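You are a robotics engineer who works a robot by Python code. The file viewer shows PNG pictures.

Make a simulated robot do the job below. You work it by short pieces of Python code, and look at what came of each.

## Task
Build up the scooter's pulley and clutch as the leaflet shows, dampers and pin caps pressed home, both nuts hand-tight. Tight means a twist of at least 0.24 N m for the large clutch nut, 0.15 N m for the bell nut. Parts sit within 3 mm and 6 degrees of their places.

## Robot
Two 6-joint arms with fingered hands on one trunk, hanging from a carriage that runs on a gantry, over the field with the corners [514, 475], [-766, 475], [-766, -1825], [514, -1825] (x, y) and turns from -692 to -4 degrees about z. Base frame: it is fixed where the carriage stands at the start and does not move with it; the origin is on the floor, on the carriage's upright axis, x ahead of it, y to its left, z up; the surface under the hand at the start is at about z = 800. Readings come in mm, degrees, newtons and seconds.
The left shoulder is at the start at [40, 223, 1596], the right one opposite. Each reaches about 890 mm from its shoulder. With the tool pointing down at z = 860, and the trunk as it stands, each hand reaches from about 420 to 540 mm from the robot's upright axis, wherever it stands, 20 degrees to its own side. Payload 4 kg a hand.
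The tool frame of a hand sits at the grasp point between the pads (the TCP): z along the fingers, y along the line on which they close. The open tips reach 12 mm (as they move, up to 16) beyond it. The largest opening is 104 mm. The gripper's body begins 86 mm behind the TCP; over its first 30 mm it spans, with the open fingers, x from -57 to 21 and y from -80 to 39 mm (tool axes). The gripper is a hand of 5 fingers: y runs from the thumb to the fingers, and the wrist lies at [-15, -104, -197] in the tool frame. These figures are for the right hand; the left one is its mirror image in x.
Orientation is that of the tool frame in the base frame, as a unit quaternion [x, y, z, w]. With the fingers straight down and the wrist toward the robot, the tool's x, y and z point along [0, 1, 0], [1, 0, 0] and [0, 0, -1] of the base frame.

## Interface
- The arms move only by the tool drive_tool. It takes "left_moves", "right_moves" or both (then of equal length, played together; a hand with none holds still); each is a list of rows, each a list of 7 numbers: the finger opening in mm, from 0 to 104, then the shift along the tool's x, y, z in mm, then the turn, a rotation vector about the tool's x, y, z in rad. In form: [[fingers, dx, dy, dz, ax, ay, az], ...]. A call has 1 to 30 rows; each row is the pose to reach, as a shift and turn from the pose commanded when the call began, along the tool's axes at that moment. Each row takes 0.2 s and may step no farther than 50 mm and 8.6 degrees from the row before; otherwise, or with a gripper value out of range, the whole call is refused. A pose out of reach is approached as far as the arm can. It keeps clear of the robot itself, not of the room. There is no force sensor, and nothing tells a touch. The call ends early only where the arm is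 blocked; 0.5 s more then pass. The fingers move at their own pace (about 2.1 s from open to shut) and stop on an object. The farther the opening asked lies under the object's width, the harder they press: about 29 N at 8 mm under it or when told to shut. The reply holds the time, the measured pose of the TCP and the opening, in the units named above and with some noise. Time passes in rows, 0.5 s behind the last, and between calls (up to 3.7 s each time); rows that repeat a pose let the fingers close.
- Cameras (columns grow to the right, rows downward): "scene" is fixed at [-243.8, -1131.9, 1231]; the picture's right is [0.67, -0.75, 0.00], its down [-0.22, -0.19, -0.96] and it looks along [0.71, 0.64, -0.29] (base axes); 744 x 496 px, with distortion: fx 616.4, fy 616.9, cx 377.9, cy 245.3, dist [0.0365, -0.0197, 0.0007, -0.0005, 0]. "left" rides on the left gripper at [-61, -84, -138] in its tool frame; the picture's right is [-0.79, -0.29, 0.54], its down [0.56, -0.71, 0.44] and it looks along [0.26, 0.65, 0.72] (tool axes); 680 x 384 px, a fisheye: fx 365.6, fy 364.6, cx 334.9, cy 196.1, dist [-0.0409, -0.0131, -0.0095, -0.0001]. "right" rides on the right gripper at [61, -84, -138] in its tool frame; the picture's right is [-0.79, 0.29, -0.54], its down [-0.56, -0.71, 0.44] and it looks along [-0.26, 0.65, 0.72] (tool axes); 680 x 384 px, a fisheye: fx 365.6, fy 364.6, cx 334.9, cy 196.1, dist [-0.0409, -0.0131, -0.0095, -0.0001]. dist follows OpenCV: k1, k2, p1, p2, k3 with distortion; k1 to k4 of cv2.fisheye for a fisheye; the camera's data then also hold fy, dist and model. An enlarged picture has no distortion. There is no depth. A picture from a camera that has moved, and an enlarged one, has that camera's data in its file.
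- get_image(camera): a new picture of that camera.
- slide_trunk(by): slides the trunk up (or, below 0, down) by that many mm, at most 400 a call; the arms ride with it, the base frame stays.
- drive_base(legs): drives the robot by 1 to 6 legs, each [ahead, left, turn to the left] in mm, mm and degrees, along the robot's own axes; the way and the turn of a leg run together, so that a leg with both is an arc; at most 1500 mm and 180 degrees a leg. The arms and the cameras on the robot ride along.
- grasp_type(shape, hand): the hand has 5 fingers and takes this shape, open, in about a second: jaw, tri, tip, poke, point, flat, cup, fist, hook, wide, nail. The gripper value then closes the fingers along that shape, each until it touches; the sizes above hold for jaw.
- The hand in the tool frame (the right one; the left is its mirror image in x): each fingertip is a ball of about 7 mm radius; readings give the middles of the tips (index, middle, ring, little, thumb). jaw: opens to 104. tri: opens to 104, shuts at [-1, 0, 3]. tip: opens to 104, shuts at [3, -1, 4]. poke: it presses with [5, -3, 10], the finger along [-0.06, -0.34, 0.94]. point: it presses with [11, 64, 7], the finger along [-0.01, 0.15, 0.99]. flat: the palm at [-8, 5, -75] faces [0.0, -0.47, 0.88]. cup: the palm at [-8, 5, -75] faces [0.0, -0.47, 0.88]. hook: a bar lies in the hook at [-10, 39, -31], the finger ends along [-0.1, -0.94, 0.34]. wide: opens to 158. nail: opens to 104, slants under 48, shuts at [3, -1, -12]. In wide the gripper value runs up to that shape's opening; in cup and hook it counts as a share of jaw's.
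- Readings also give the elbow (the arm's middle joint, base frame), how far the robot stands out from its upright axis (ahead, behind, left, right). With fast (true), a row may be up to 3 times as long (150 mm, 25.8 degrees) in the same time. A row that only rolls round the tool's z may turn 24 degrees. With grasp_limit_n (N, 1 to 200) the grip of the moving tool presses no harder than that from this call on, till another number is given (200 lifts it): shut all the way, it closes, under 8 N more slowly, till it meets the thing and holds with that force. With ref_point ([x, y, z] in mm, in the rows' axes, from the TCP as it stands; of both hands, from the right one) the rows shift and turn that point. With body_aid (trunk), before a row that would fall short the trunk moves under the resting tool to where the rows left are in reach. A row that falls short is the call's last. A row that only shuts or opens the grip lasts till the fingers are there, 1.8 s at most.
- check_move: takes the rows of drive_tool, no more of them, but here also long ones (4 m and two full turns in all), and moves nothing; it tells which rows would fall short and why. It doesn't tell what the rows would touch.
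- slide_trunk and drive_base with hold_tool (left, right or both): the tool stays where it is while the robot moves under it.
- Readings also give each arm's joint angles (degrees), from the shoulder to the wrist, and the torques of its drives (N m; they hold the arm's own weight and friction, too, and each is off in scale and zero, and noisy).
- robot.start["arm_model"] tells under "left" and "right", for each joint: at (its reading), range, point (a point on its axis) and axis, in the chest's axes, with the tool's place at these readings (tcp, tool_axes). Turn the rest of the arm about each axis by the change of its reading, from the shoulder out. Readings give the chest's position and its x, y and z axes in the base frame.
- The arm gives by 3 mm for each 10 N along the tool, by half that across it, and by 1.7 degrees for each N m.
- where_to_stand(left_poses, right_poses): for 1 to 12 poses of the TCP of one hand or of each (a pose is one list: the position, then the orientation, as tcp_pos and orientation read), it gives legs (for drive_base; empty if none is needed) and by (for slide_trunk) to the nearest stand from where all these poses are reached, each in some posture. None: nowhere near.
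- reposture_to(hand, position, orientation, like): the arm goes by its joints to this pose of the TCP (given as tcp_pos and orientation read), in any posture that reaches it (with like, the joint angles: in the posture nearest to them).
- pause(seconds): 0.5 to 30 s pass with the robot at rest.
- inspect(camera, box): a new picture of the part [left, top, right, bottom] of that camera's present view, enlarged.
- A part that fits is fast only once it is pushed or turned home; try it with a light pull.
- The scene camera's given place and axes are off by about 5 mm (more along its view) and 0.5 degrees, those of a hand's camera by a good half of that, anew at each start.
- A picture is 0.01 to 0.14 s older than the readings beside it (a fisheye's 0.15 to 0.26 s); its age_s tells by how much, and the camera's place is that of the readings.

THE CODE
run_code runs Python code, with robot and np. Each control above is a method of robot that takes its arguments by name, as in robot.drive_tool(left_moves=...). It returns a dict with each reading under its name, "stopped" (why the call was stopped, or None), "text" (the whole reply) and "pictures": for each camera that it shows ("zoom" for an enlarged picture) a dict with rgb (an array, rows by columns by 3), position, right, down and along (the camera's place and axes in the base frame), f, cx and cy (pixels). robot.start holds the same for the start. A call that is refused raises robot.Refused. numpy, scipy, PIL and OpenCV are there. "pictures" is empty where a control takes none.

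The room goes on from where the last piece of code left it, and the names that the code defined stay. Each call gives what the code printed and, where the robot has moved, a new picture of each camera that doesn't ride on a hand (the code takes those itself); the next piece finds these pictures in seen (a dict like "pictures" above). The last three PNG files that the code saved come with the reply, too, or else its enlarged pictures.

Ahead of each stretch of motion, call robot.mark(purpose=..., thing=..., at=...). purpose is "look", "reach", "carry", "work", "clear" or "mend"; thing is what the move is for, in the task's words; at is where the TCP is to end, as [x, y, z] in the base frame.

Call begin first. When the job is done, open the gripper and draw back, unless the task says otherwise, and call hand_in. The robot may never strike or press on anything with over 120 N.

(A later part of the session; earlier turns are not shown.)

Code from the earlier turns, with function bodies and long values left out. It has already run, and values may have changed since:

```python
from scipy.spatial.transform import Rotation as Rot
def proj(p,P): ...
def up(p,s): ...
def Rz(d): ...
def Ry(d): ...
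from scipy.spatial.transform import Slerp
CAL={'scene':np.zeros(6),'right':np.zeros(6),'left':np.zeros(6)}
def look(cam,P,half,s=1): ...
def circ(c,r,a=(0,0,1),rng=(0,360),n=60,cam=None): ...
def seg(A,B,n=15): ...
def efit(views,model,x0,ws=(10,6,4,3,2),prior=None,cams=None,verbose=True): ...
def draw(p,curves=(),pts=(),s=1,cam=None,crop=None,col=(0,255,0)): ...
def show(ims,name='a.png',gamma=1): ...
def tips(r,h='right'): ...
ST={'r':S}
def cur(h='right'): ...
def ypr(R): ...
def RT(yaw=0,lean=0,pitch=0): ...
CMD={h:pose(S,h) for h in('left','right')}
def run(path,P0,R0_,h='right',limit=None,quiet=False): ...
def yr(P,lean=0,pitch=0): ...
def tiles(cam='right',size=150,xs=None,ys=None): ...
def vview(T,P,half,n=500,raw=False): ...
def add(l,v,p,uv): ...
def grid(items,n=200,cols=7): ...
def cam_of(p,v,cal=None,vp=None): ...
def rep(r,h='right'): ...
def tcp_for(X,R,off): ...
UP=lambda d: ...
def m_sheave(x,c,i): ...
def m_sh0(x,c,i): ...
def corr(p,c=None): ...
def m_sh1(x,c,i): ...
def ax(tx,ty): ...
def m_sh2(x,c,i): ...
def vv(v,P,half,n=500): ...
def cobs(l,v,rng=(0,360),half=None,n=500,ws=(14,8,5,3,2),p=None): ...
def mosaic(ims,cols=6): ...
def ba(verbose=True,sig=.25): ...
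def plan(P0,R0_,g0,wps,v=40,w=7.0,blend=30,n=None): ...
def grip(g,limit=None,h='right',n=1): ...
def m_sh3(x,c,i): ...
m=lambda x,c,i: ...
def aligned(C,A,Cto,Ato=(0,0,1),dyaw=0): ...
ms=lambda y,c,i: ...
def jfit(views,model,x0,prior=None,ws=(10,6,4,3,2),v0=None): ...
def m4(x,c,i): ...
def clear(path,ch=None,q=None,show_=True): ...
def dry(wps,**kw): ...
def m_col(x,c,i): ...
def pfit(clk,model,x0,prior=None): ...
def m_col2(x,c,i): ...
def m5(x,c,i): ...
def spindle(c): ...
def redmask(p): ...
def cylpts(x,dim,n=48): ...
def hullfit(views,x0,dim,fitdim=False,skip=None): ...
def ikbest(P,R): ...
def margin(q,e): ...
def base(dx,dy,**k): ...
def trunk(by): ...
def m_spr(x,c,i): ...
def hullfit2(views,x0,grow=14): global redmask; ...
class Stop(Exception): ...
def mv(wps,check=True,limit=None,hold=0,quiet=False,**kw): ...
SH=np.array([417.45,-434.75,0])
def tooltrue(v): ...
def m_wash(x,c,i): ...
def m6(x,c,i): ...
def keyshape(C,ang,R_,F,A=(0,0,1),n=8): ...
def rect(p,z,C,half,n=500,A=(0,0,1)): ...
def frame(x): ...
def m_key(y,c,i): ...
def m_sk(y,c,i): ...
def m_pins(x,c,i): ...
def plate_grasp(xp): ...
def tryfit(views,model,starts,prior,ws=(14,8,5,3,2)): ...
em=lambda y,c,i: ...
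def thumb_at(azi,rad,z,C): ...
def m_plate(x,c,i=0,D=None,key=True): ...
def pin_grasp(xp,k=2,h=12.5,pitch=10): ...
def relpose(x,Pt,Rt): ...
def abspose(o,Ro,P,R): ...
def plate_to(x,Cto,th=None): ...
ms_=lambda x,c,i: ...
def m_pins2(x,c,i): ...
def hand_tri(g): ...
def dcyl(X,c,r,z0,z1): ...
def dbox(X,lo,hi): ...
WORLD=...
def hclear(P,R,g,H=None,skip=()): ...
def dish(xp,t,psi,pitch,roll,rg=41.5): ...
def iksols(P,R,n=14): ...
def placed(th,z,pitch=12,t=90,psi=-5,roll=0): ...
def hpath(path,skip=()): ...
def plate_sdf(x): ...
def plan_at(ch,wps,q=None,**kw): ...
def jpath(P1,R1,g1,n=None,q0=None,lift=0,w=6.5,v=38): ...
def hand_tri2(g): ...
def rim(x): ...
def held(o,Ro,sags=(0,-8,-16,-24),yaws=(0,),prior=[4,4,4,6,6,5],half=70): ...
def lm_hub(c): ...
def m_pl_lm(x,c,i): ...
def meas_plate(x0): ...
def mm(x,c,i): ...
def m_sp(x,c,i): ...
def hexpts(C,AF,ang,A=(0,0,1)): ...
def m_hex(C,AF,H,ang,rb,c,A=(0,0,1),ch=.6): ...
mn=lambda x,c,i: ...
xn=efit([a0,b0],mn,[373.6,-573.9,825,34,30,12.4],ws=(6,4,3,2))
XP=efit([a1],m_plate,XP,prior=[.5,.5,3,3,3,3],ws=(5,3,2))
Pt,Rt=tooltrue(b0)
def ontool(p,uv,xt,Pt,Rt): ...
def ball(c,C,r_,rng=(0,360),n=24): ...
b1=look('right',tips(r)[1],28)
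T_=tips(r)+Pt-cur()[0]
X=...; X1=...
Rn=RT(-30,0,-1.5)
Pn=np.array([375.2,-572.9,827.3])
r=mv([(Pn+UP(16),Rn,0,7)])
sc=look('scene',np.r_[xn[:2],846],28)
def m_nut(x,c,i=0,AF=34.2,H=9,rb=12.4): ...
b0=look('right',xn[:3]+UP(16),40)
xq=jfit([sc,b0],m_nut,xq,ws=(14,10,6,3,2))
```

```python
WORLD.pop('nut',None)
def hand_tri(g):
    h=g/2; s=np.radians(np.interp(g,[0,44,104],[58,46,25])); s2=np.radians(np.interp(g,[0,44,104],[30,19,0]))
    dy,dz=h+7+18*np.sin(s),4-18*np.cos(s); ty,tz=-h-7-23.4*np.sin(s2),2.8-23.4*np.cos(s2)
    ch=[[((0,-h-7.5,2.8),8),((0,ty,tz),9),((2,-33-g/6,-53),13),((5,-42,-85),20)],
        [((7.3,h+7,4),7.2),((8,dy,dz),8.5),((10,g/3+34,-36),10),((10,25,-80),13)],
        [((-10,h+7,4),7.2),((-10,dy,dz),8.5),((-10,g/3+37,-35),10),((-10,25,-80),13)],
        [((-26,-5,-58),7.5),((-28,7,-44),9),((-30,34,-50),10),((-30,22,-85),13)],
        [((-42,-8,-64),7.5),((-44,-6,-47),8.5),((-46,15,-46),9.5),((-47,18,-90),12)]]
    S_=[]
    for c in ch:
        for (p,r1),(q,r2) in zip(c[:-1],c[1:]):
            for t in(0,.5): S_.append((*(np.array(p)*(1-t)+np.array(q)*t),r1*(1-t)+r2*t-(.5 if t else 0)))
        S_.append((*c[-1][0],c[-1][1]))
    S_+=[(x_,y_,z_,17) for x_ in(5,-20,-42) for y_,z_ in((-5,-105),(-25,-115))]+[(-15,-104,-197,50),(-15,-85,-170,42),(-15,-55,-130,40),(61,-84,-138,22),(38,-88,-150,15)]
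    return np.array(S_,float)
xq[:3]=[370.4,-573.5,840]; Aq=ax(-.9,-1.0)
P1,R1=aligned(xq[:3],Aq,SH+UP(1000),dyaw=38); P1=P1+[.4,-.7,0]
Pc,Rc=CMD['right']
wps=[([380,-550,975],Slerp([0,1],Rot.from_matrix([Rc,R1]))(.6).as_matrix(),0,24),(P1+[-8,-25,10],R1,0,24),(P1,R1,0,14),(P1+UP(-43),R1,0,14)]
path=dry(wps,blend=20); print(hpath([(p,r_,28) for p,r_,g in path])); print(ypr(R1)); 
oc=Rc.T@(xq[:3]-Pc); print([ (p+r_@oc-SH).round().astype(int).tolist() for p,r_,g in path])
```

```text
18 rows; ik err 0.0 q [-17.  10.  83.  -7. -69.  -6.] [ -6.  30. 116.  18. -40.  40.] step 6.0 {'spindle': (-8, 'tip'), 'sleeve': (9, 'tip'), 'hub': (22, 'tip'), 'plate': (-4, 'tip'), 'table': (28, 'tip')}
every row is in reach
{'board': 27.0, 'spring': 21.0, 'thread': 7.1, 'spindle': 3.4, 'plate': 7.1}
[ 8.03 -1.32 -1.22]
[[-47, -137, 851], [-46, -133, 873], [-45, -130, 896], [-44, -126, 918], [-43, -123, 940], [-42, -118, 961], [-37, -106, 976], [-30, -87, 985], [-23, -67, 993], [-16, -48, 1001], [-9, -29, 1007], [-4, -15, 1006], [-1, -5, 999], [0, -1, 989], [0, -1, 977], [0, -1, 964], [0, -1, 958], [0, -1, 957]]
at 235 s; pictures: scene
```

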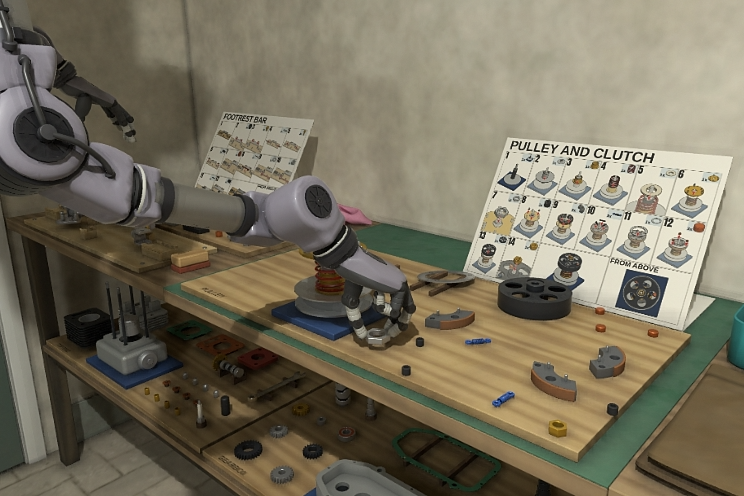

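```python
r=mv(wps,blend=20,hold=1); print(r['right_fingertips'])
sc=look('scene',SH+UP(955),36); b0=look('right',SH+UP(950),65); b0['vp']=np.zeros(6)
XP=efit([look('scene',SH+UP(935),65)],m_plate,XP,prior=[.5,.5,3,3,3,3],ws=(5,3,2))
jfit([b0],lambda x,c,i:m_plate(XP,c,i,key=False)+spindle(c),[0.],ws=(16,10,6,3,2))
b1=vview([b0],SH+UP(955),32,600); b1['vp']=b0['vp']
xq=tryfit([sc],m_nut,[np.r_[SH[0]+dx,SH[1]-dx,z,0,0,8.9] for z in(955,957,958.5) for dx in(-1.5,0,1.5)],prior=[2,2,3,4,4,4])
xq=efit([sc,b1],m_nut,xq,ws=(14,10,6,3,2))
show([draw(sc,m_nut(xq,corr(sc))+spindle(0))],'a.png',.8); show([draw(b0,m_plate(XP,corr(b0),key=False)+spindle(0)),draw(b1,m_nut(xq,corr(b1)))],'b.png',.8); print(xq[:3]-SH)
```

```text
t=238.9  [ 419.8 -430.7  961.1] ypr [ 8.29 -1.14 -1.14] | -cmd [-1.47  1.25  0.89] [0.16 0.11 0.26] w 28.1 q [ -7  10   0 108  12 -63  -6] cz 1471.5
[[7.5, 19.9, 3.8], [-10.2, 19.9, 3.9], [-27.6, -5.4, -66.4], [-42.5, -6.3, -70.7], [0.3, -23.7, 2.8]]
fit [ 417.4  -434.53  932.66    0.21    0.16  156.3 ] ['78% in, med 0.45']
fit [ 0.   -0.    0.   -0.    1.43  0.45 -0.13] ['66% in, med 0.43']
fit [ 417.84 -435.7   958.08   -1.32    1.63    8.01    0.      0.      0.      0.      0.      0.  ] ['52% in, med 0.58']
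fit [ 417.05 -436.26  958.25   -0.32    1.58    6.65] ['48% in, med 0.78', '33% in, med 0.56']
[ -0.4   -1.51 958.25]
at 239 s; pictures: scene, a.png, b.png
```

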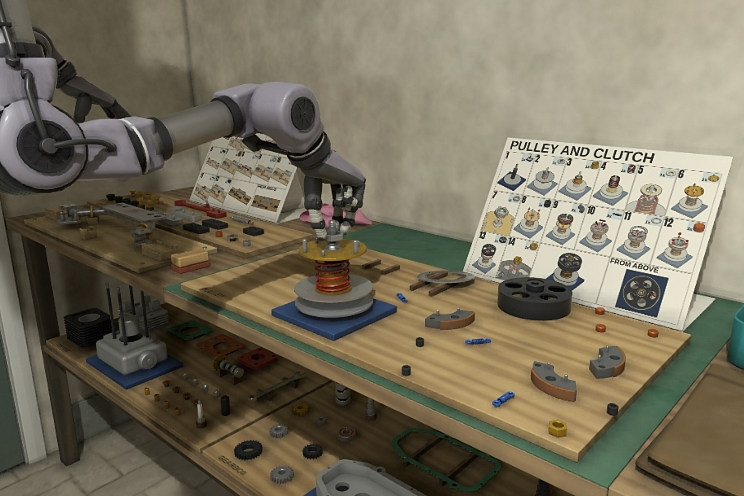

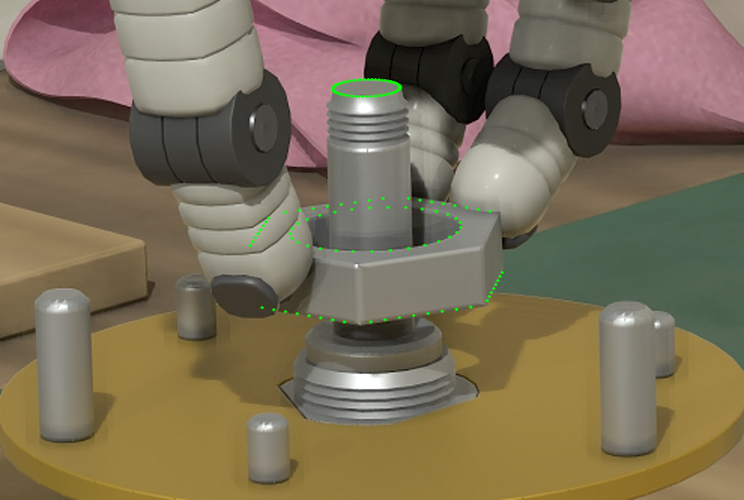

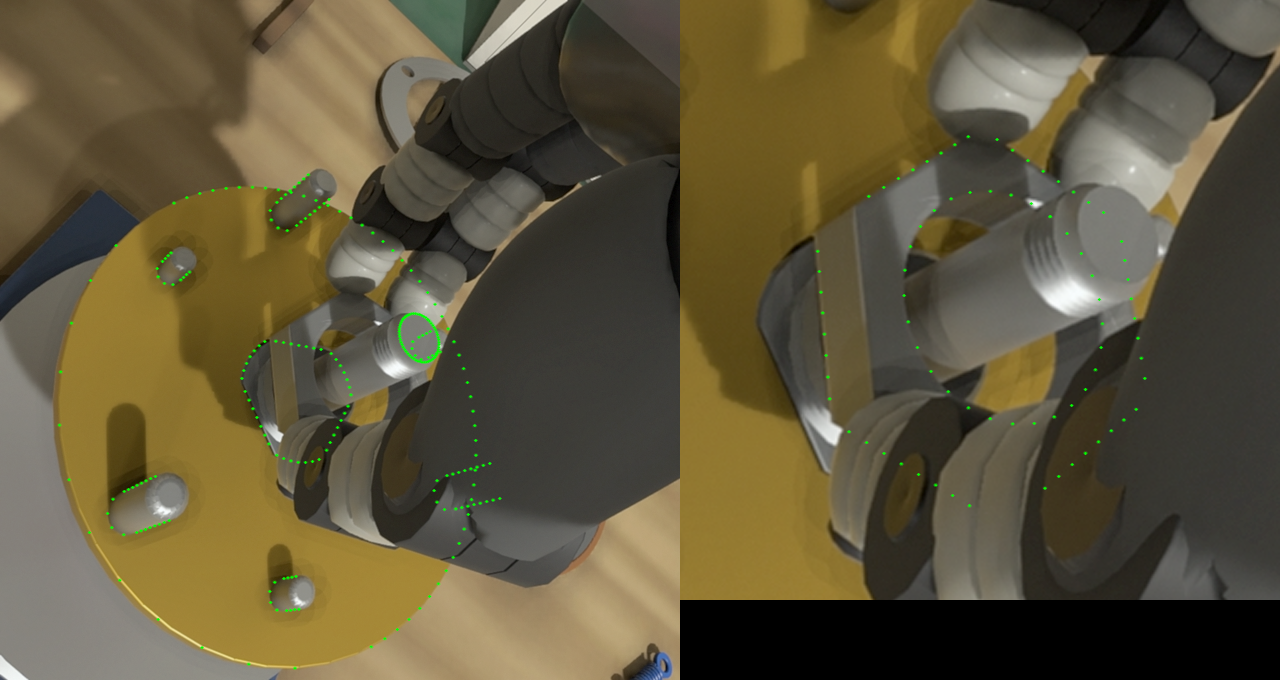

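```python
show([up(sc,1.6)['rgb'][250:560,380:860]],'a.png',.8); show(up(b1,1.5),'b.png',.8)
def m_hexk(x,c,i=0,AF=34.2,H=9,rb=12.4):
    A=ax(*x[3:5]); K=hexpts(x[:3],AF,x[5],A)
    return [K[k][None] for k in range(6)]+[(K[k]-A*H)[None] for k in range(6)]+[circ(x[:3],rb,A)]+[seg(K[k],K[k+1],3) for k in range(6)]+[seg(K[k]-A*H,K[k+1]-A*H,3) for k in range(6)]
for v in(sc,b1): print([proj(corr(v),k)[0].round().astype(int).tolist() for k in m_hexk(xq,0)[:12]])
```

```text
[[396, 194], [271, 212], [247, 247], [353, 265], [482, 246], [501, 211], [399, 253], [274, 271], [250, 307], [356, 326], [485, 306], [504, 270]]
[[302, 127], [174, 204], [193, 400], [352, 499], [470, 398], [440, 221], [261, 156], [134, 231], [150, 421], [304, 516], [421, 417], [394, 246]]
at 239 s; pictures: a.png, b.png
```

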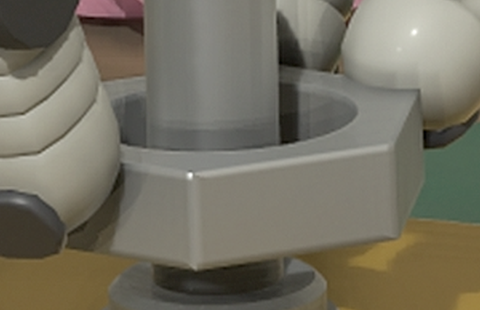

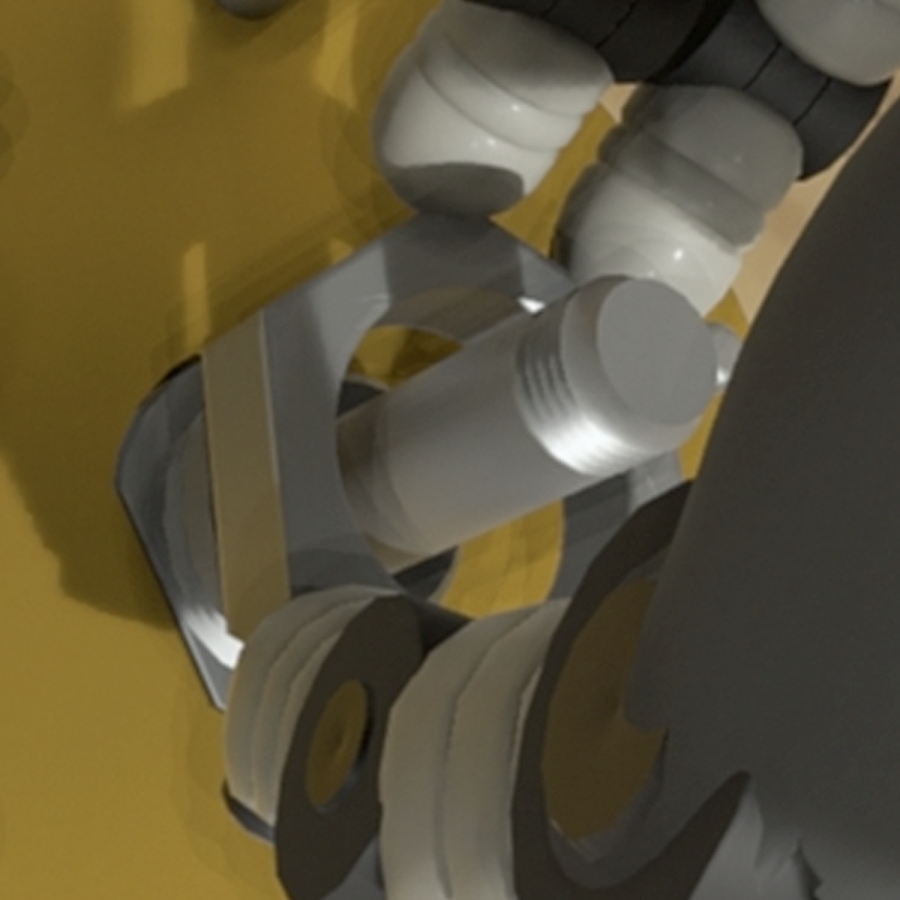

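```python
clk=[(sc,3,(357.5,266.3)),(sc,4,(481.3,248.1)),(sc,5,(499.4,213.1)),(sc,9,(360,325)),(sc,10,(486.3,305)),(sc,12,(460,226.3)),(sc,12,(372,248.8)),(sc,12,(315.6,213.8)),(sc,12,(425,209.4)),
 (b1,1,(174.7,210)),(b1,7,(135.3,234.7)),(b1,14,(192.7,393.3)),(b1,20,(150.7,416.7)),(b1,13,(266.7,152)),(b1,18,(366.7,172)),(b1,12,(223.3,286.7)),(b1,12,(253.3,210)),(b1,12,(306.7,190.7)),(b1,12,(260,386.7))]
xq=pfit([(0,v,k,np.array(u,float)) for v,k,u in clk],lambda x,c,i:m_hexk(x,c,i,AF=33.9,H=8.8),xq)
print(xq[:3]-SH)
show([draw(sc,m_nut(xq,corr(sc))),draw(b1,m_nut(xq,corr(b1)))],'b.png',.8)
```

```text
pfit [ 416.95 -436.28  958.2    -0.59    1.08    7.97] rms 1.0
[ -0.5   -1.53 958.2 ]
at 239 s; pictures: b.png
```

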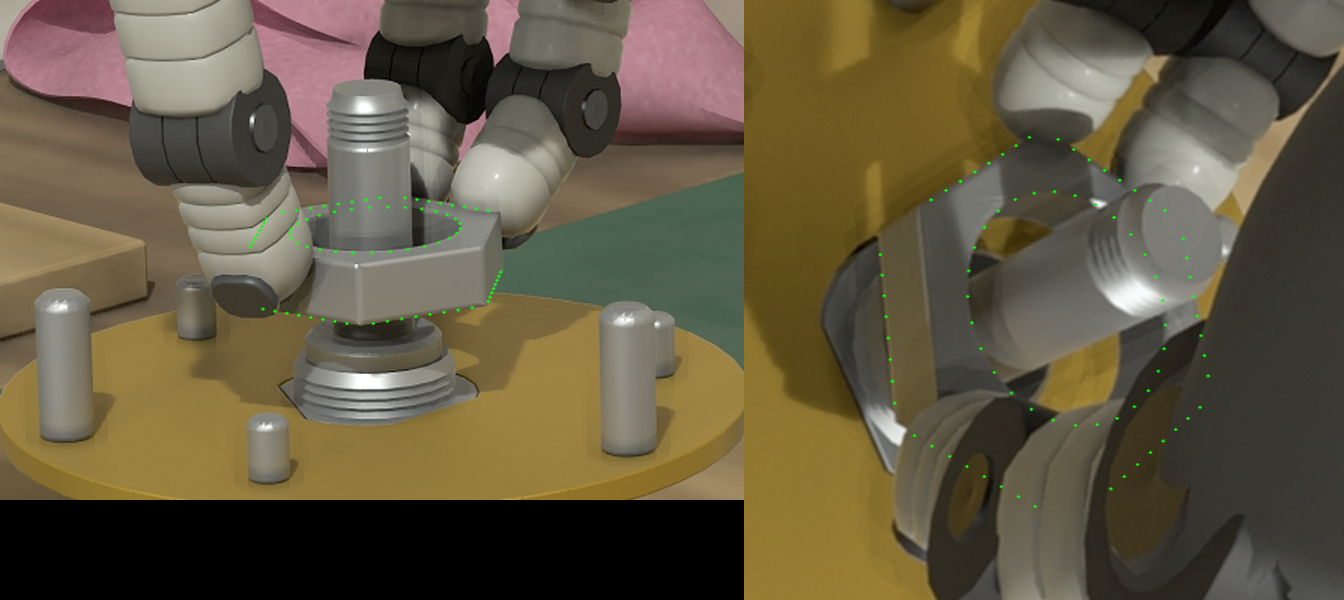

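```python
P1,R1=aligned(xq[:3],ax(*xq[3:5]),SH+UP(955)); print(ypr(R1))
robot.mark(purpose='carry',thing='clutch nut',at=[float(v) for v in P1+UP(-9.5)])
r=mv([(P1,R1,0,2),(P1+UP(-9.5),R1,0,2.5)],blend=1,w=1); print(r['right_fingertips'],r['right_joint torques'])
def nut_scene(x0,starts=None,half=30,AF=34.0,H=8.9,rb=12.4,prior=[.3,.3,3,.5,.5,8],save='a.png'):
    sc=look('scene',x0[:3],half); mm=lambda x,c,i:m_nut(x,c,i,AF,H,rb)
    x=tryfit([sc],mm,starts or [x0],prior=prior,ws=(8,5,3,2))
    if save: show(draw(sc,mm(x,corr(sc),0)),save,.8)
    return x
xq=nut_scene(np.r_[SH[:2],946,0,0,8],[np.r_[SH[:2],z,0,0,8] for z in(945,946,947,948,949)],prior=[.5,.5,3,2,2,4])
```

```text
[ 8.01 -0.17 -0.78]
t=241.0  [ 420.6 -430.1  948.7] ypr [ 8.19 -0.44 -0.54] | -cmd [-1.19  0.35  1.15] [-0.31  0.2   0.18] w 28.7 q [ -6   9   0 106  13 -61  -7] cz 1471.5
[[7.4, 18.8, 3.8], [-10.0, 18.5, 2.9], [-27.6, -5.4, -66.4], [-42.5, -6.3, -70.7], [0.3, -23.7, 2.8]] [7.64, 3.75, -0.07, 7.18, -0.78, 0.51, -0.15]
fit [ 417.42 -434.8   946.51    1.38    1.82    9.31    0.      0.      0.      0.      0.      0.  ] ['55% in, med 0.40']
at 241 s; pictures: scene, a.png
```

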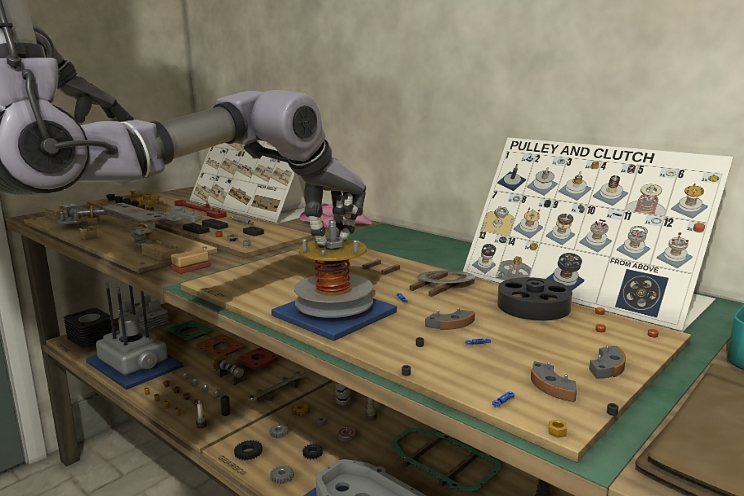

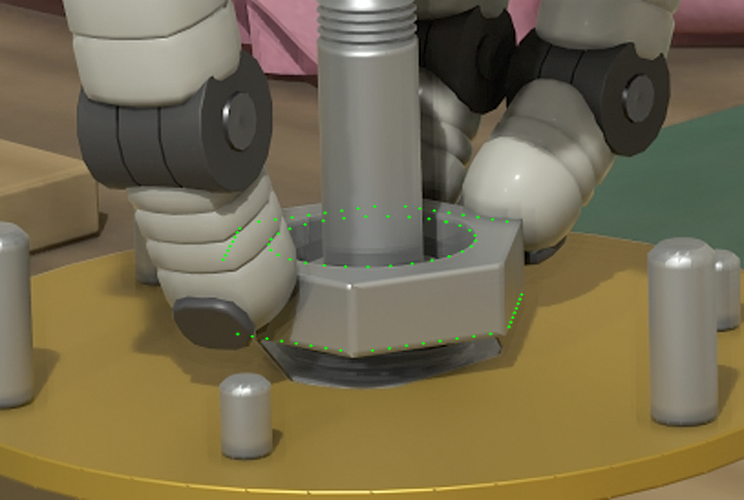

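```python
Pc,Rc=CMD['right']; OT=np.array([-1.7,-3.8,0]); AXc=Pc+Rc@OT; print(AXc)
def arc(P,R,c,a0,a1,g,dz=0,n=6):
    return [(np.r_[(c+Rz(a)@(P-c))[:2],P[2]+dz*(i+1)/n],Rz(a)@R,g) for i,a in enumerate(np.linspace(a0,a1,n+1)[1:])]
robot.mark(purpose='work',thing='clutch nut',at=[float(v) for v in Pc])
wps=[(Pc+UP(-1.2),Rc,0,2)]+arc(Pc+UP(-1.2),Rc,AXc,0,-60,0,dz=-.3)
print(hpath([(p-[0,0,0]+np.r_[(SH-AXc)[:2],0]+r_@[0,-2,0],r_,28) for p,r_,g in wps]))
r=mv(wps,blend=0,w=7.5); print(r['right_fingertips'],r['right_joint torques'])
xq=nut_scene(np.r_[SH[:2],946,0,0,8],[np.r_[SH[:2],z,0,0,a] for z in(945,946,947) for a in(8,13)],prior=[.5,.5,3,2,2,4])
b0=look('right',SH+UP(945),50); show(b0,'b.png',.8)
```

```text
[ 418.27 -432.67  947.5 ]
Traceback (most recent call last):
  File "code143", line 7, in <module>
    print(hpath([(p-[0,0,0]+np.r_[(SH-AXc)[:2],0]+r_@[0,-2,0],r_,28) for p,r_,g in wps]))
                                                                         ^^^^^^
ValueError: too many values to unpack (expected 3)
at 241 s; pictures: none, as the robot has not moved
```

```python
print(hpath([(w_[0]+np.r_[(SH-AXc)[:2],0]+w_[1]@[0,-2,0],w_[1],28) for w_ in wps]))
r=mv(wps,blend=0,w=7.5); print(r['right_fingertips'],r['right_joint torques'])
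xq=nut_scene(np.r_[SH[:2],946,0,0,8],[np.r_[SH[:2],z,0,0,a] for z in(945,946,947) for a in(8,13)],prior=[.5,.5,3,2,2,4])
b0=look('right',SH+UP(945),50); show(b0,'b.png',.8)
```

```text
{'spring': 6.9, 'thread': -3.2, 'spindle': 5.7, 'plate': 0.9}
t=243.4  [ 422.6 -433.8  949.4] ypr [-51.46  -0.02  -1.09] | -cmd [0.65 0.81 3.35] [-0.15 -0.31  0.53] w 27.2 q [ -1  -7   0  93 -38 -69  56] cz 1471.5
[[7.5, 19.4, 4.6], [-10.4, 20.1, 3.7], [-27.6, -5.4, -66.4], [-42.5, -6.3, -70.7], [0.3, -23.7, 2.8]] [6.94, -0.18, -0.02, 5.58, -1.09, -0.48, -0.23]
fit [ 417.39 -434.73  946.8    -0.06   -0.65   11.03    0.      0.      0.      0.      0.      0.  ] ['56% in, med 0.46']
at 243 s; pictures: scene, a.png, b.png
```

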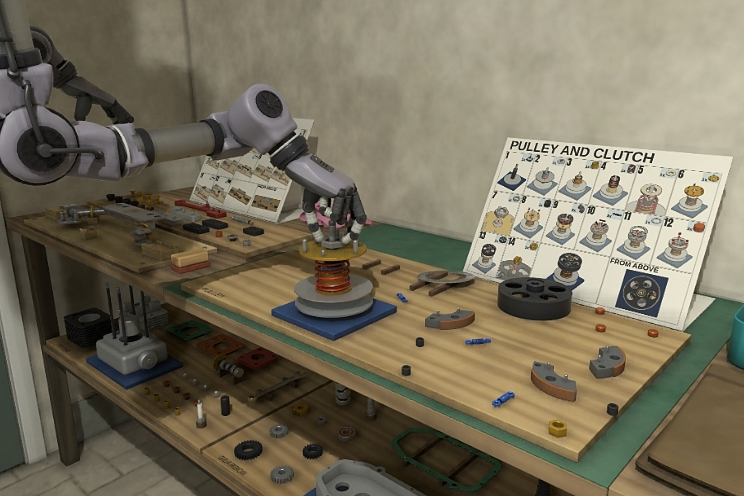

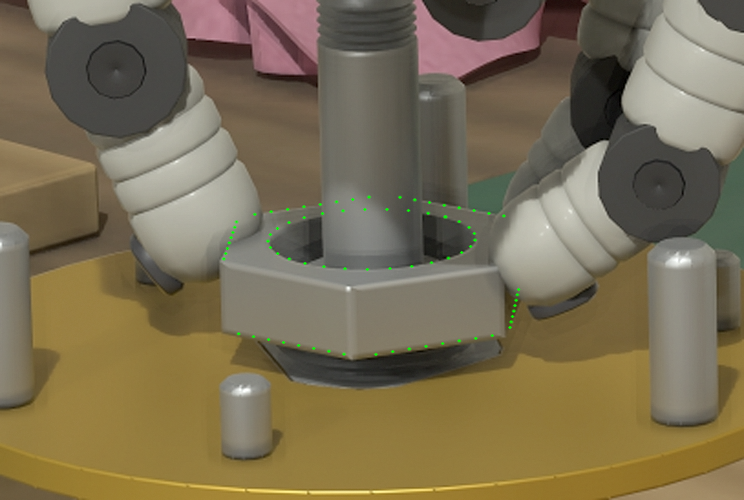

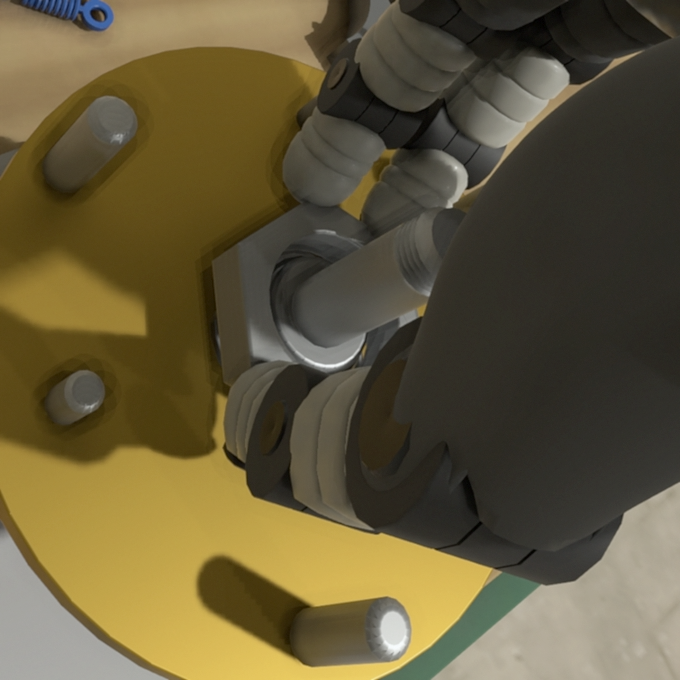

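```python
def npose(yaw,z):
    R=RT(yaw,0,-1); d=np.array([np.interp(yaw,[-52,8],[-3.3,-2.6]),np.interp(yaw,[-52,8],[-1.2,-2.55]),0]); return np.r_[(SH+R@[1.5,1.2,0]-d)[:2],z],R
def rows(path,limit=None,quiet=True,h='right'): return run(list(path),*CMD[h],h,limit,quiet)
def back(y1,y0,z,g=41,lift=8):
    P,R=CMD['right']; ys=np.linspace(y1,y0,9)[1:]; zs=z+lift*np.array([.6,1,1,1,1,1,.9,.5]); 
    return [(P,R,36)]+[(*npose(y,zz),g) for y,zz in zip(ys,zs)]+[(*npose(y0,z),g-2)]
def turn(y0,y1,z,dz=-.3):
    s=np.array([.1,.235,.37,.505,.64,.775,.91,1.]); return [(*npose(y0+(y1-y0)*k,z+dz*k),0) for k in s]
ZN=944.4
print(hpath([(p+[-2.9,-1.9,1],r_,g) for p,r_,g in back(-52,9,ZN)[1:]]))
r=rows(back(-52,9,ZN),quiet=False)
sc=look('scene',SH+UP(946),36); show(sc,'c.png',.8)
r=rows([(*npose(9,ZN),0)]+turn(9,-53,ZN),limit=12,quiet=False); print(r['right_fingertips'],r['right_joint torques'])
xq=nut_scene(np.r_[SH[:2],946,0,0,8],[np.r_[SH[:2],z,0,0,a] for z in(945,946,947) for a in(8,13)],prior=[.1,.1,3,.2,.2,4])
b0=look('right',SH+UP(945),50); show(b0,'b.png',.8)
```

```text
{'spring': 6.1, 'thread': 3.0, 'spindle': 12.0, 'plate': -1.1}
t=246.5  [ 419.  -430.2  943.9] ypr [ 9.24  0.18 -0.75] | -cmd [-2.    0.33 -0.5 ] [0.14 0.28 0.25] w 38.8 q [ -6  10   0 105  15 -61  -8] cz 1471.7
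t=249.3  [ 423.8 -433.2  943.8] ypr [-52.91  -0.    -0.72] | -cmd [ 1.13  0.41 -0.3 ] [0.22 0.17 0.09] w 27.0 q [ -1  -7   0  92 -39 -69  58] cz 1472.2
[[6.5, 19.1, 3.6], [-9.7, 20.7, 4.2], [-26.4, -4.7, -65.5], [-42.5, -6.6, -71.3], [1.3, -23.5, 2.9]] [7.88, 0.69, 0.1, 7.8, -2.14, -0.52, -0.21]
fit [ 417.46 -434.76  946.39    0.11    0.04    4.27    0.      0.      0.      0.      0.      0.  ] ['60% in, med 0.42']
at 249 s; pictures: scene, c.png, a.png, b.png
```

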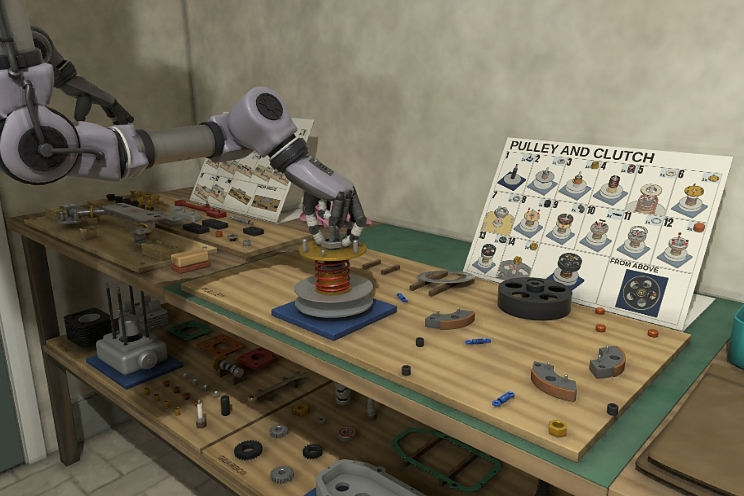

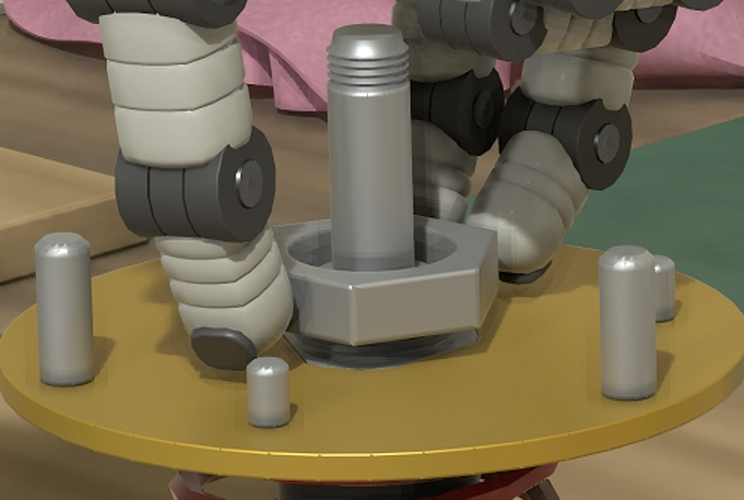

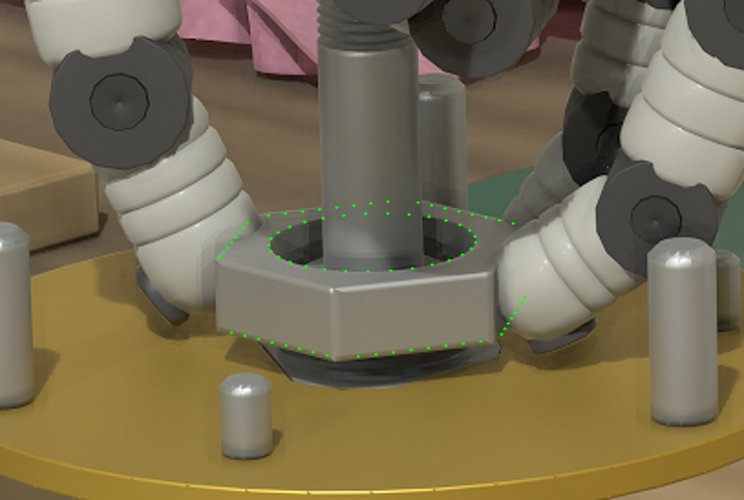

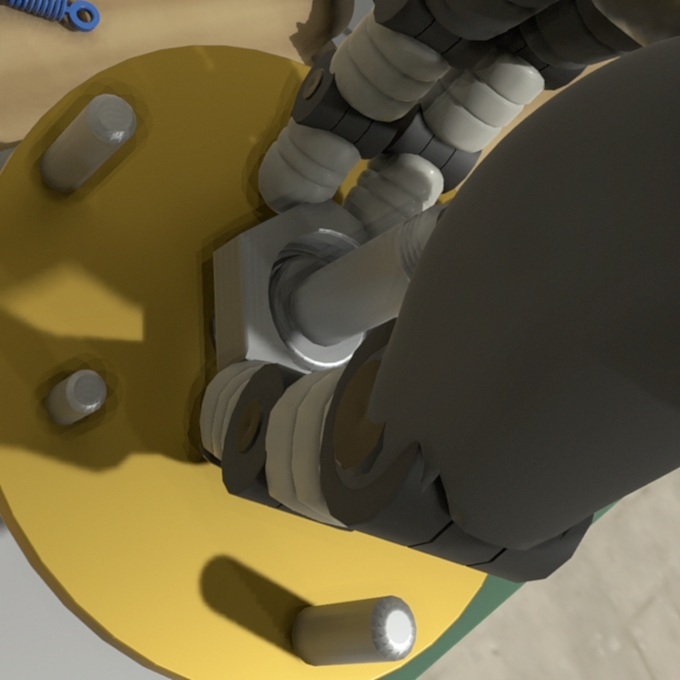

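```python
def axis_in_tool():
    b=look('right',SH+UP(940),62); b['vp']=np.zeros(6)
    jfit([b],lambda x,c,i:m_plate(XP,c,i,key=False)[:1]+m_plate(XP,c,i,key=False)[2:],[0.],ws=(16,10,6,3,2)); Pt,Rt=tooltrue(b)
    print('axis in tool',Rt.T@(np.r_[SH[:2],Pt[2]]-Pt),'true-cmd',Pt-CMD['right'][0]); return b,Pt,Rt
b,Pt,Rt=axis_in_tool(); show(draw(b,m_plate(XP,corr(b),key=False)+m_nut(xq,corr(b)),np.array(ST['r']['right_fingertips'])[[0,1,4]]@Rt.T+Pt),'b.png',.8)
```

```text
fit [ 0.    0.    0.   -0.    1.72  0.17  1.85] ['39% in, med 0.61']
axis in tool [-4.02 -4.21 -0.05] true-cmd [ 0.53 -2.08 -0.7 ]
at 249 s; pictures: b.png
```

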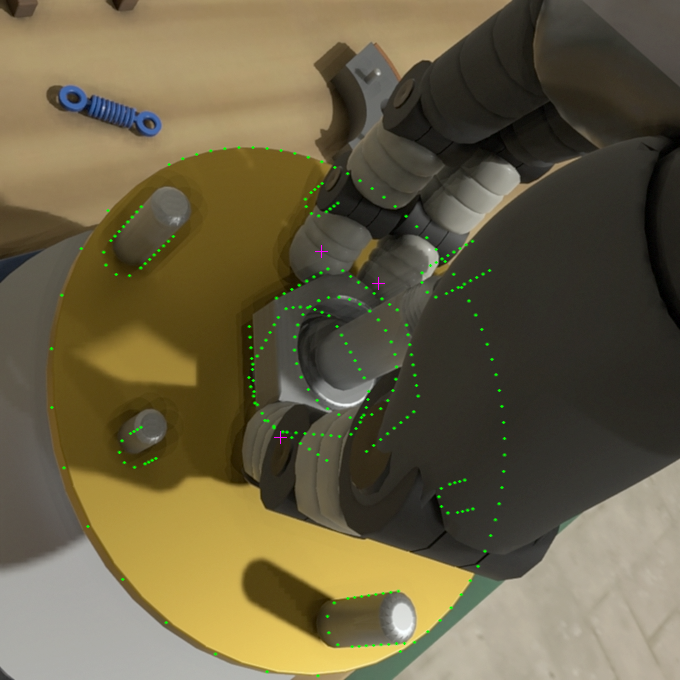

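```python
def npose(yaw,z):
    R=RT(yaw,0,0); return np.r_[(SH+R@[1.5,3,0]-[-.3,-1.9,0])[:2],z],R
def back(y1,y0,z,g=41,lift=8):
    P,R=CMD['right']; s=np.array([.08,.3,.52,.74,.93,1]); zs=z+lift*np.array([.6,1,1,1,.9,.4])
    return [(P,R,36)]+[(*npose(y1+(y0-y1)*k,zz),g) for k,zz in zip(s,zs)]+[(*npose(y0,z),g-2)]
def turn(y0,y1,z,dz=-.3):
    s=np.array([.12,.33,.54,.75,.92,1.]); return [(*npose(y0+(y1-y0)*k,z+dz*k),0) for k in s]
NLOG=[]
def cycle(y0=8,y1=-53,z=None,limit=12):
    global xq
    z=ZN if z is None else z; yc=ypr(CMD['right'][1])[0]
    r=rows(back(yc,y0,z)+[(*npose(y0,z),0)]+turn(y0,y1,z),limit=limit)
    import io,contextlib
    with contextlib.redirect_stdout(io.StringIO()):
        xq=nut_scene(np.r_[SH[:2],xq[2],0,0,8],[np.r_[SH[:2],xq[2]-.3,0,0,a] for a in range(0,60,6)],prior=[.1,.1,3,.2,.2,4])
    T_=np.array(r['right_fingertips'])[[0,1,4]]
    print('t%.1f'%r['clock'],'z %.2f ang %.1f'%(xq[2],xq[5]),'w',r['right_grip_width'],T_.ravel(),'dP',cur()[0]-CMD['right'][0],'yaw %.1f'%ypr(cur()[1])[0],'tq',r['right_joint torques'][4:]); NLOG.append((xq[2],xq[5])); return r
try:
    for k in range(4):
        r=cycle()
        if r['stopped'] or abs((xq[5]-7+30)%60-30)>8: break
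except robot.Refused as e: print('refused',e)
b0=look('right',SH+UP(945),50); show(b0,'b.png',.8)
```

```text
refused row 3 steps farther than a row can; nothing moved
at 249 s; pictures: scene, b.png
```

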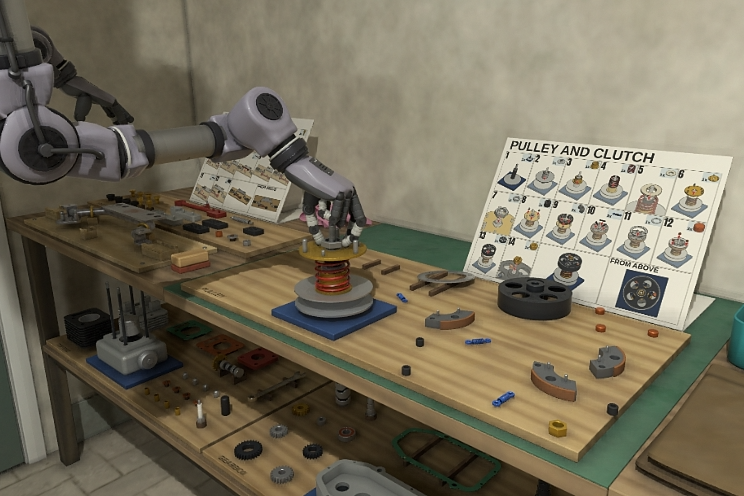

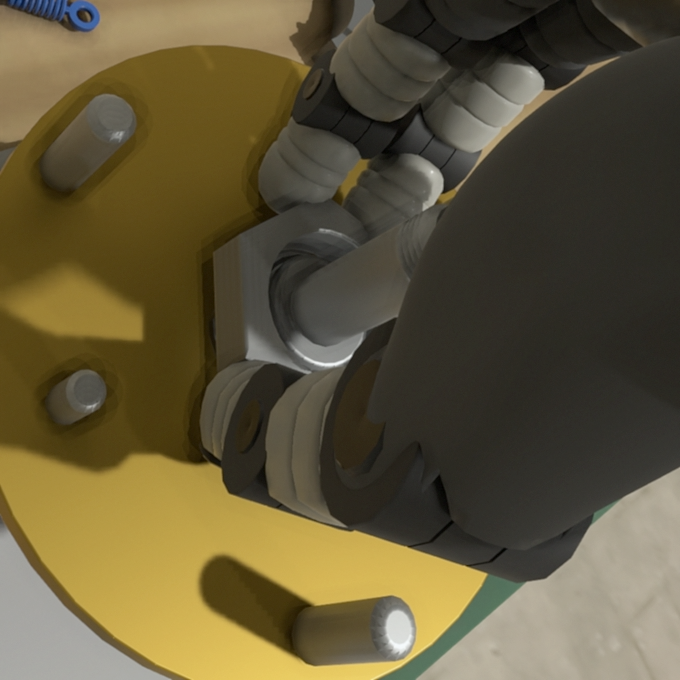

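```python
def back(y1,y0,z,g=41,lift=8):
    P,R=CMD['right']; s=np.array([.09,.225,.36,.495,.63,.765,.9,1]); zs=z+lift*np.array([.6,1,1,1,1,1,.8,.35])
    return [(P,R,36)]+[(*npose(y1+(y0-y1)*k,zz),g) for k,zz in zip(s,zs)]+[(*npose(y0,z),g-2)]
def turn(y0,y1,z,dz=-.3):
    s=np.array([.1,.235,.37,.505,.64,.775,.91,1.]); return [(*npose(y0+(y1-y0)*k,z+dz*k),0) for k in s]
for k in range(4):
    r=cycle()
    if r['stopped'] or abs((xq[5]-7+30)%60-30)>8: break
b0=look('right',SH+UP(945),50); show(b0,'b.png',.8)
```

```text
t255.1 z 946.09 ang -1.7 w 27.7 [  7.2  20.6   4.   -9.7  20.7   4.2   0.8 -21.7   2.8] dP [ 1.55  2.74 -0.2 ] yaw -52.7 tq [-2.39, -0.86, -0.28]
at 255 s; pictures: scene, a.png, b.png
```

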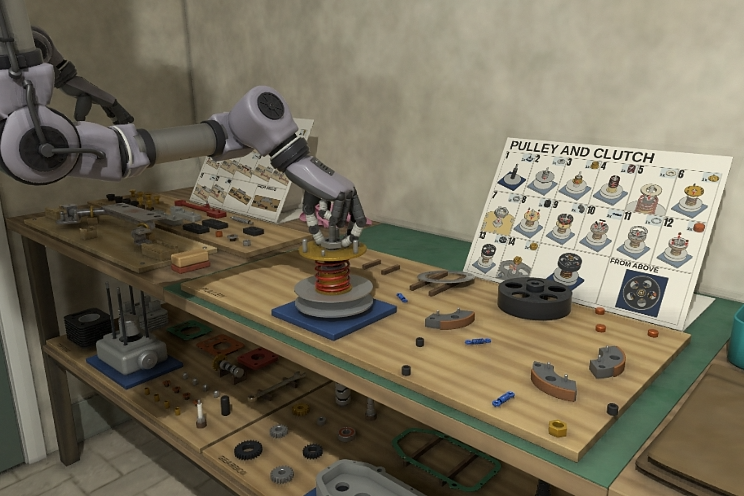

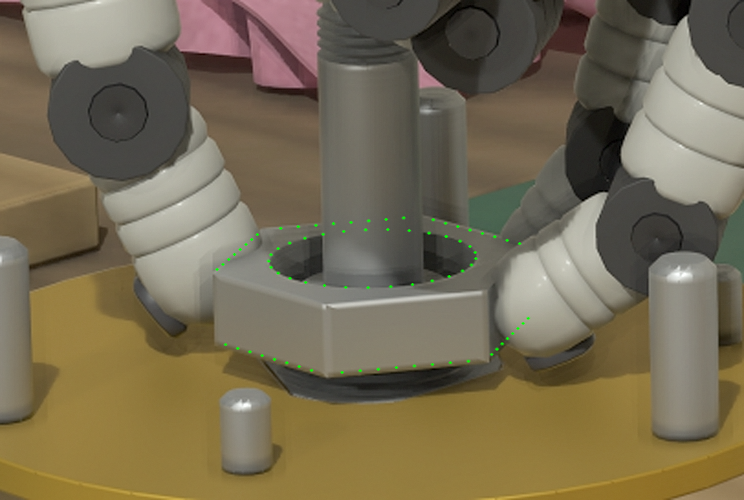

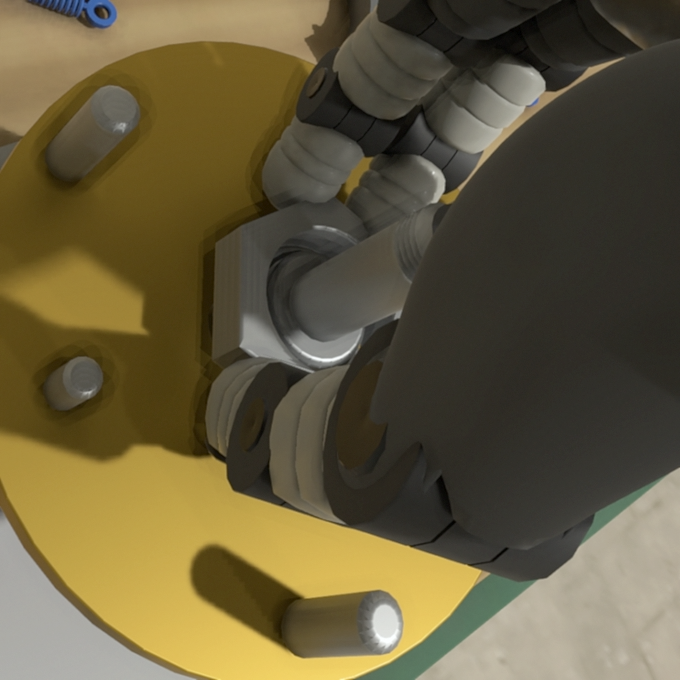

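```python
r=rows(back(-53,2,ZN),quiet=False); print(r['right_joint torques'])
def axis_in_tool(x=None):
    b=look('right',SH+UP(940),62); b['vp']=np.zeros(6)
    best=None
    def mm(x,c,i): return [circ(SH+UP(932.7),55,n=70)]+m_plate(XP,c,i,key=False)[2:11]+spindle(c)
    jfit([b],mm,[0.],ws=(16,12,8,6,4,3,2)); Pt,Rt=tooltrue(b)
    print('axis in tool',Rt.T@(np.r_[SH[:2],Pt[2]]-Pt),'true-cmd',Pt-CMD['right'][0]); show(draw(b,mm(0,corr(b),0)+m_nut(xq,corr(b)),np.array(ST['r']['right_fingertips'])[[0,1,4]]@Rt.T+Pt),'b.png',.8); return b,Pt,Rt
b,Pt,Rt=axis_in_tool()
sc=look('scene',SH+UP(940),50); XP2=efit([sc],m_plate,XP,prior=[.5,.5,3,3,3,3],ws=(5,3,2)); show(draw(sc,m_plate(XP2,corr(sc),key=False),np.array(ST['r']['right_fingertips'])[[0,1,4]]@Rt.T+Pt),'a.png',.8)
```

```text
t=258.2  [ 418.9 -430.5  943.4] ypr [2.27 0.17 0.32] | -cmd [-1.8   0.75 -1.  ] [0.16 0.33 0.27] w 39.7 q [ -6   8   0 104   8 -61   0] cz 1472.2
[8.75, 3.79, -0.16, 8.12, -0.92, 0.77, -0.07]
fit [ 0.   -0.    0.   -0.    2.89  0.47 -0.69] ['41% in, med 0.52']
axis in tool [-1.44 -1.57  0.01] true-cmd [-1.73 -2.01  0.97]
fit [ 417.59 -434.63  932.88    0.14    0.05  156.11] ['64% in, med 0.33']
at 258 s; pictures: scene, b.png, a.png
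```

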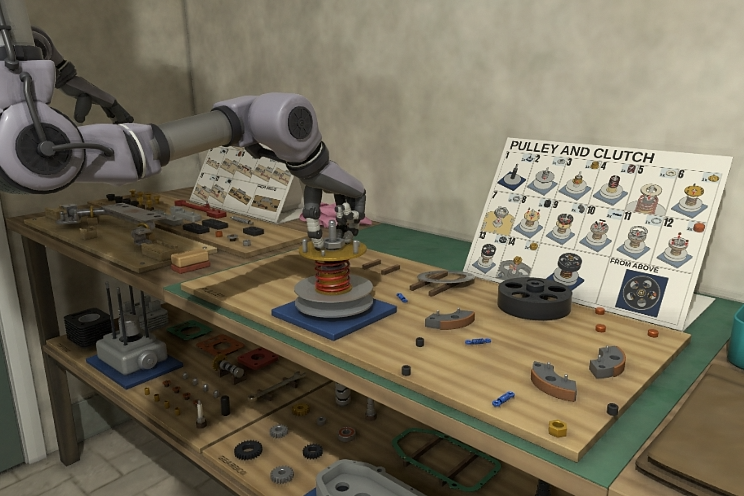

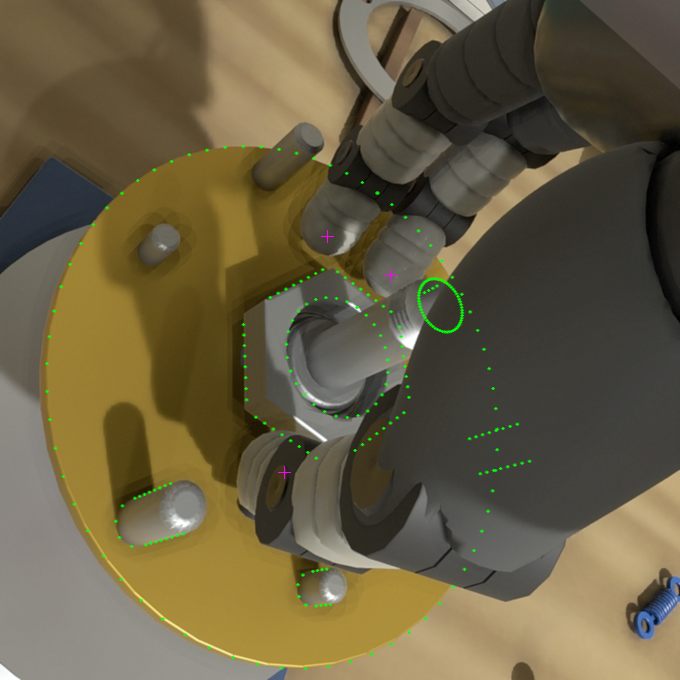

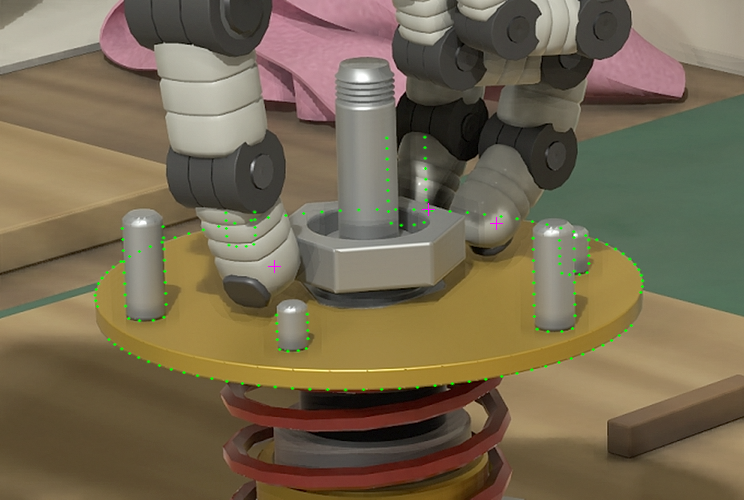

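```python
def npose(yaw,z):
    R=RT(yaw,0,0); d=np.array([np.interp(yaw,[-53,5],[1.8,-1.5]),np.interp(yaw,[-53,5],[-1.2,-2.0]),0]); return np.r_[(SH+R@[1.3,2,0]-d)[:2],z],R
import io,contextlib
def report_nut(r):
    global xq
    with contextlib.redirect_stdout(io.StringIO()):
        xq=nut_scene(np.r_[SH[:2],xq[2],0,0,8],[np.r_[SH[:2],xq[2]-.3,0,0,a] for a in range(-24,36,6)],prior=[.1,.1,3,.2,.2,4])
    T_=np.array(r['right_fingertips'])[[0,1,4]]
    print('t%.1f'%r['clock'],'z %.2f ang %.1f'%(xq[2],xq[5]),'w',r['right_grip_width'],T_.ravel(),'dP',cur()[0]-CMD['right'][0],'yaw %.1f'%ypr(cur()[1])[0],'tq',r['right_joint torques'][4:]); NLOG.append((xq[2],xq[5]))
def cycle(y0=7,y1=-53,z=None,limit=12):
    z=ZN if z is None else z; yc=ypr(CMD['right'][1])[0]
    r=rows(back(yc,y0,z)+[(*npose(y0,z),0)]+turn(y0,y1,z),limit=limit); report_nut(r); return r
r=rows([(CMD['right'][0],CMD['right'][1],0)]+turn(2,-53,ZN),limit=12); report_nut(r)
for k in range(3):
    a_=(xq[5]+30)%60-30
    if r['stopped'] or abs(a_-7)>8: break
    r=cycle(y0=min(8,a_+1))
b0=look('right',SH+UP(945),50); show(b0,'b.png',.8)
```

```text
t261.1 z 945.86 ang -1.6 w 28.3 [  7.4  22.2   4.   -9.3  20.9   3.9   1.7 -21.    3.5] dP [2.71 1.86 1.2 ] yaw -52.8 tq [-2.44, -1.36, -0.34]
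at 261 s; pictures: scene, a.png, b.png
```

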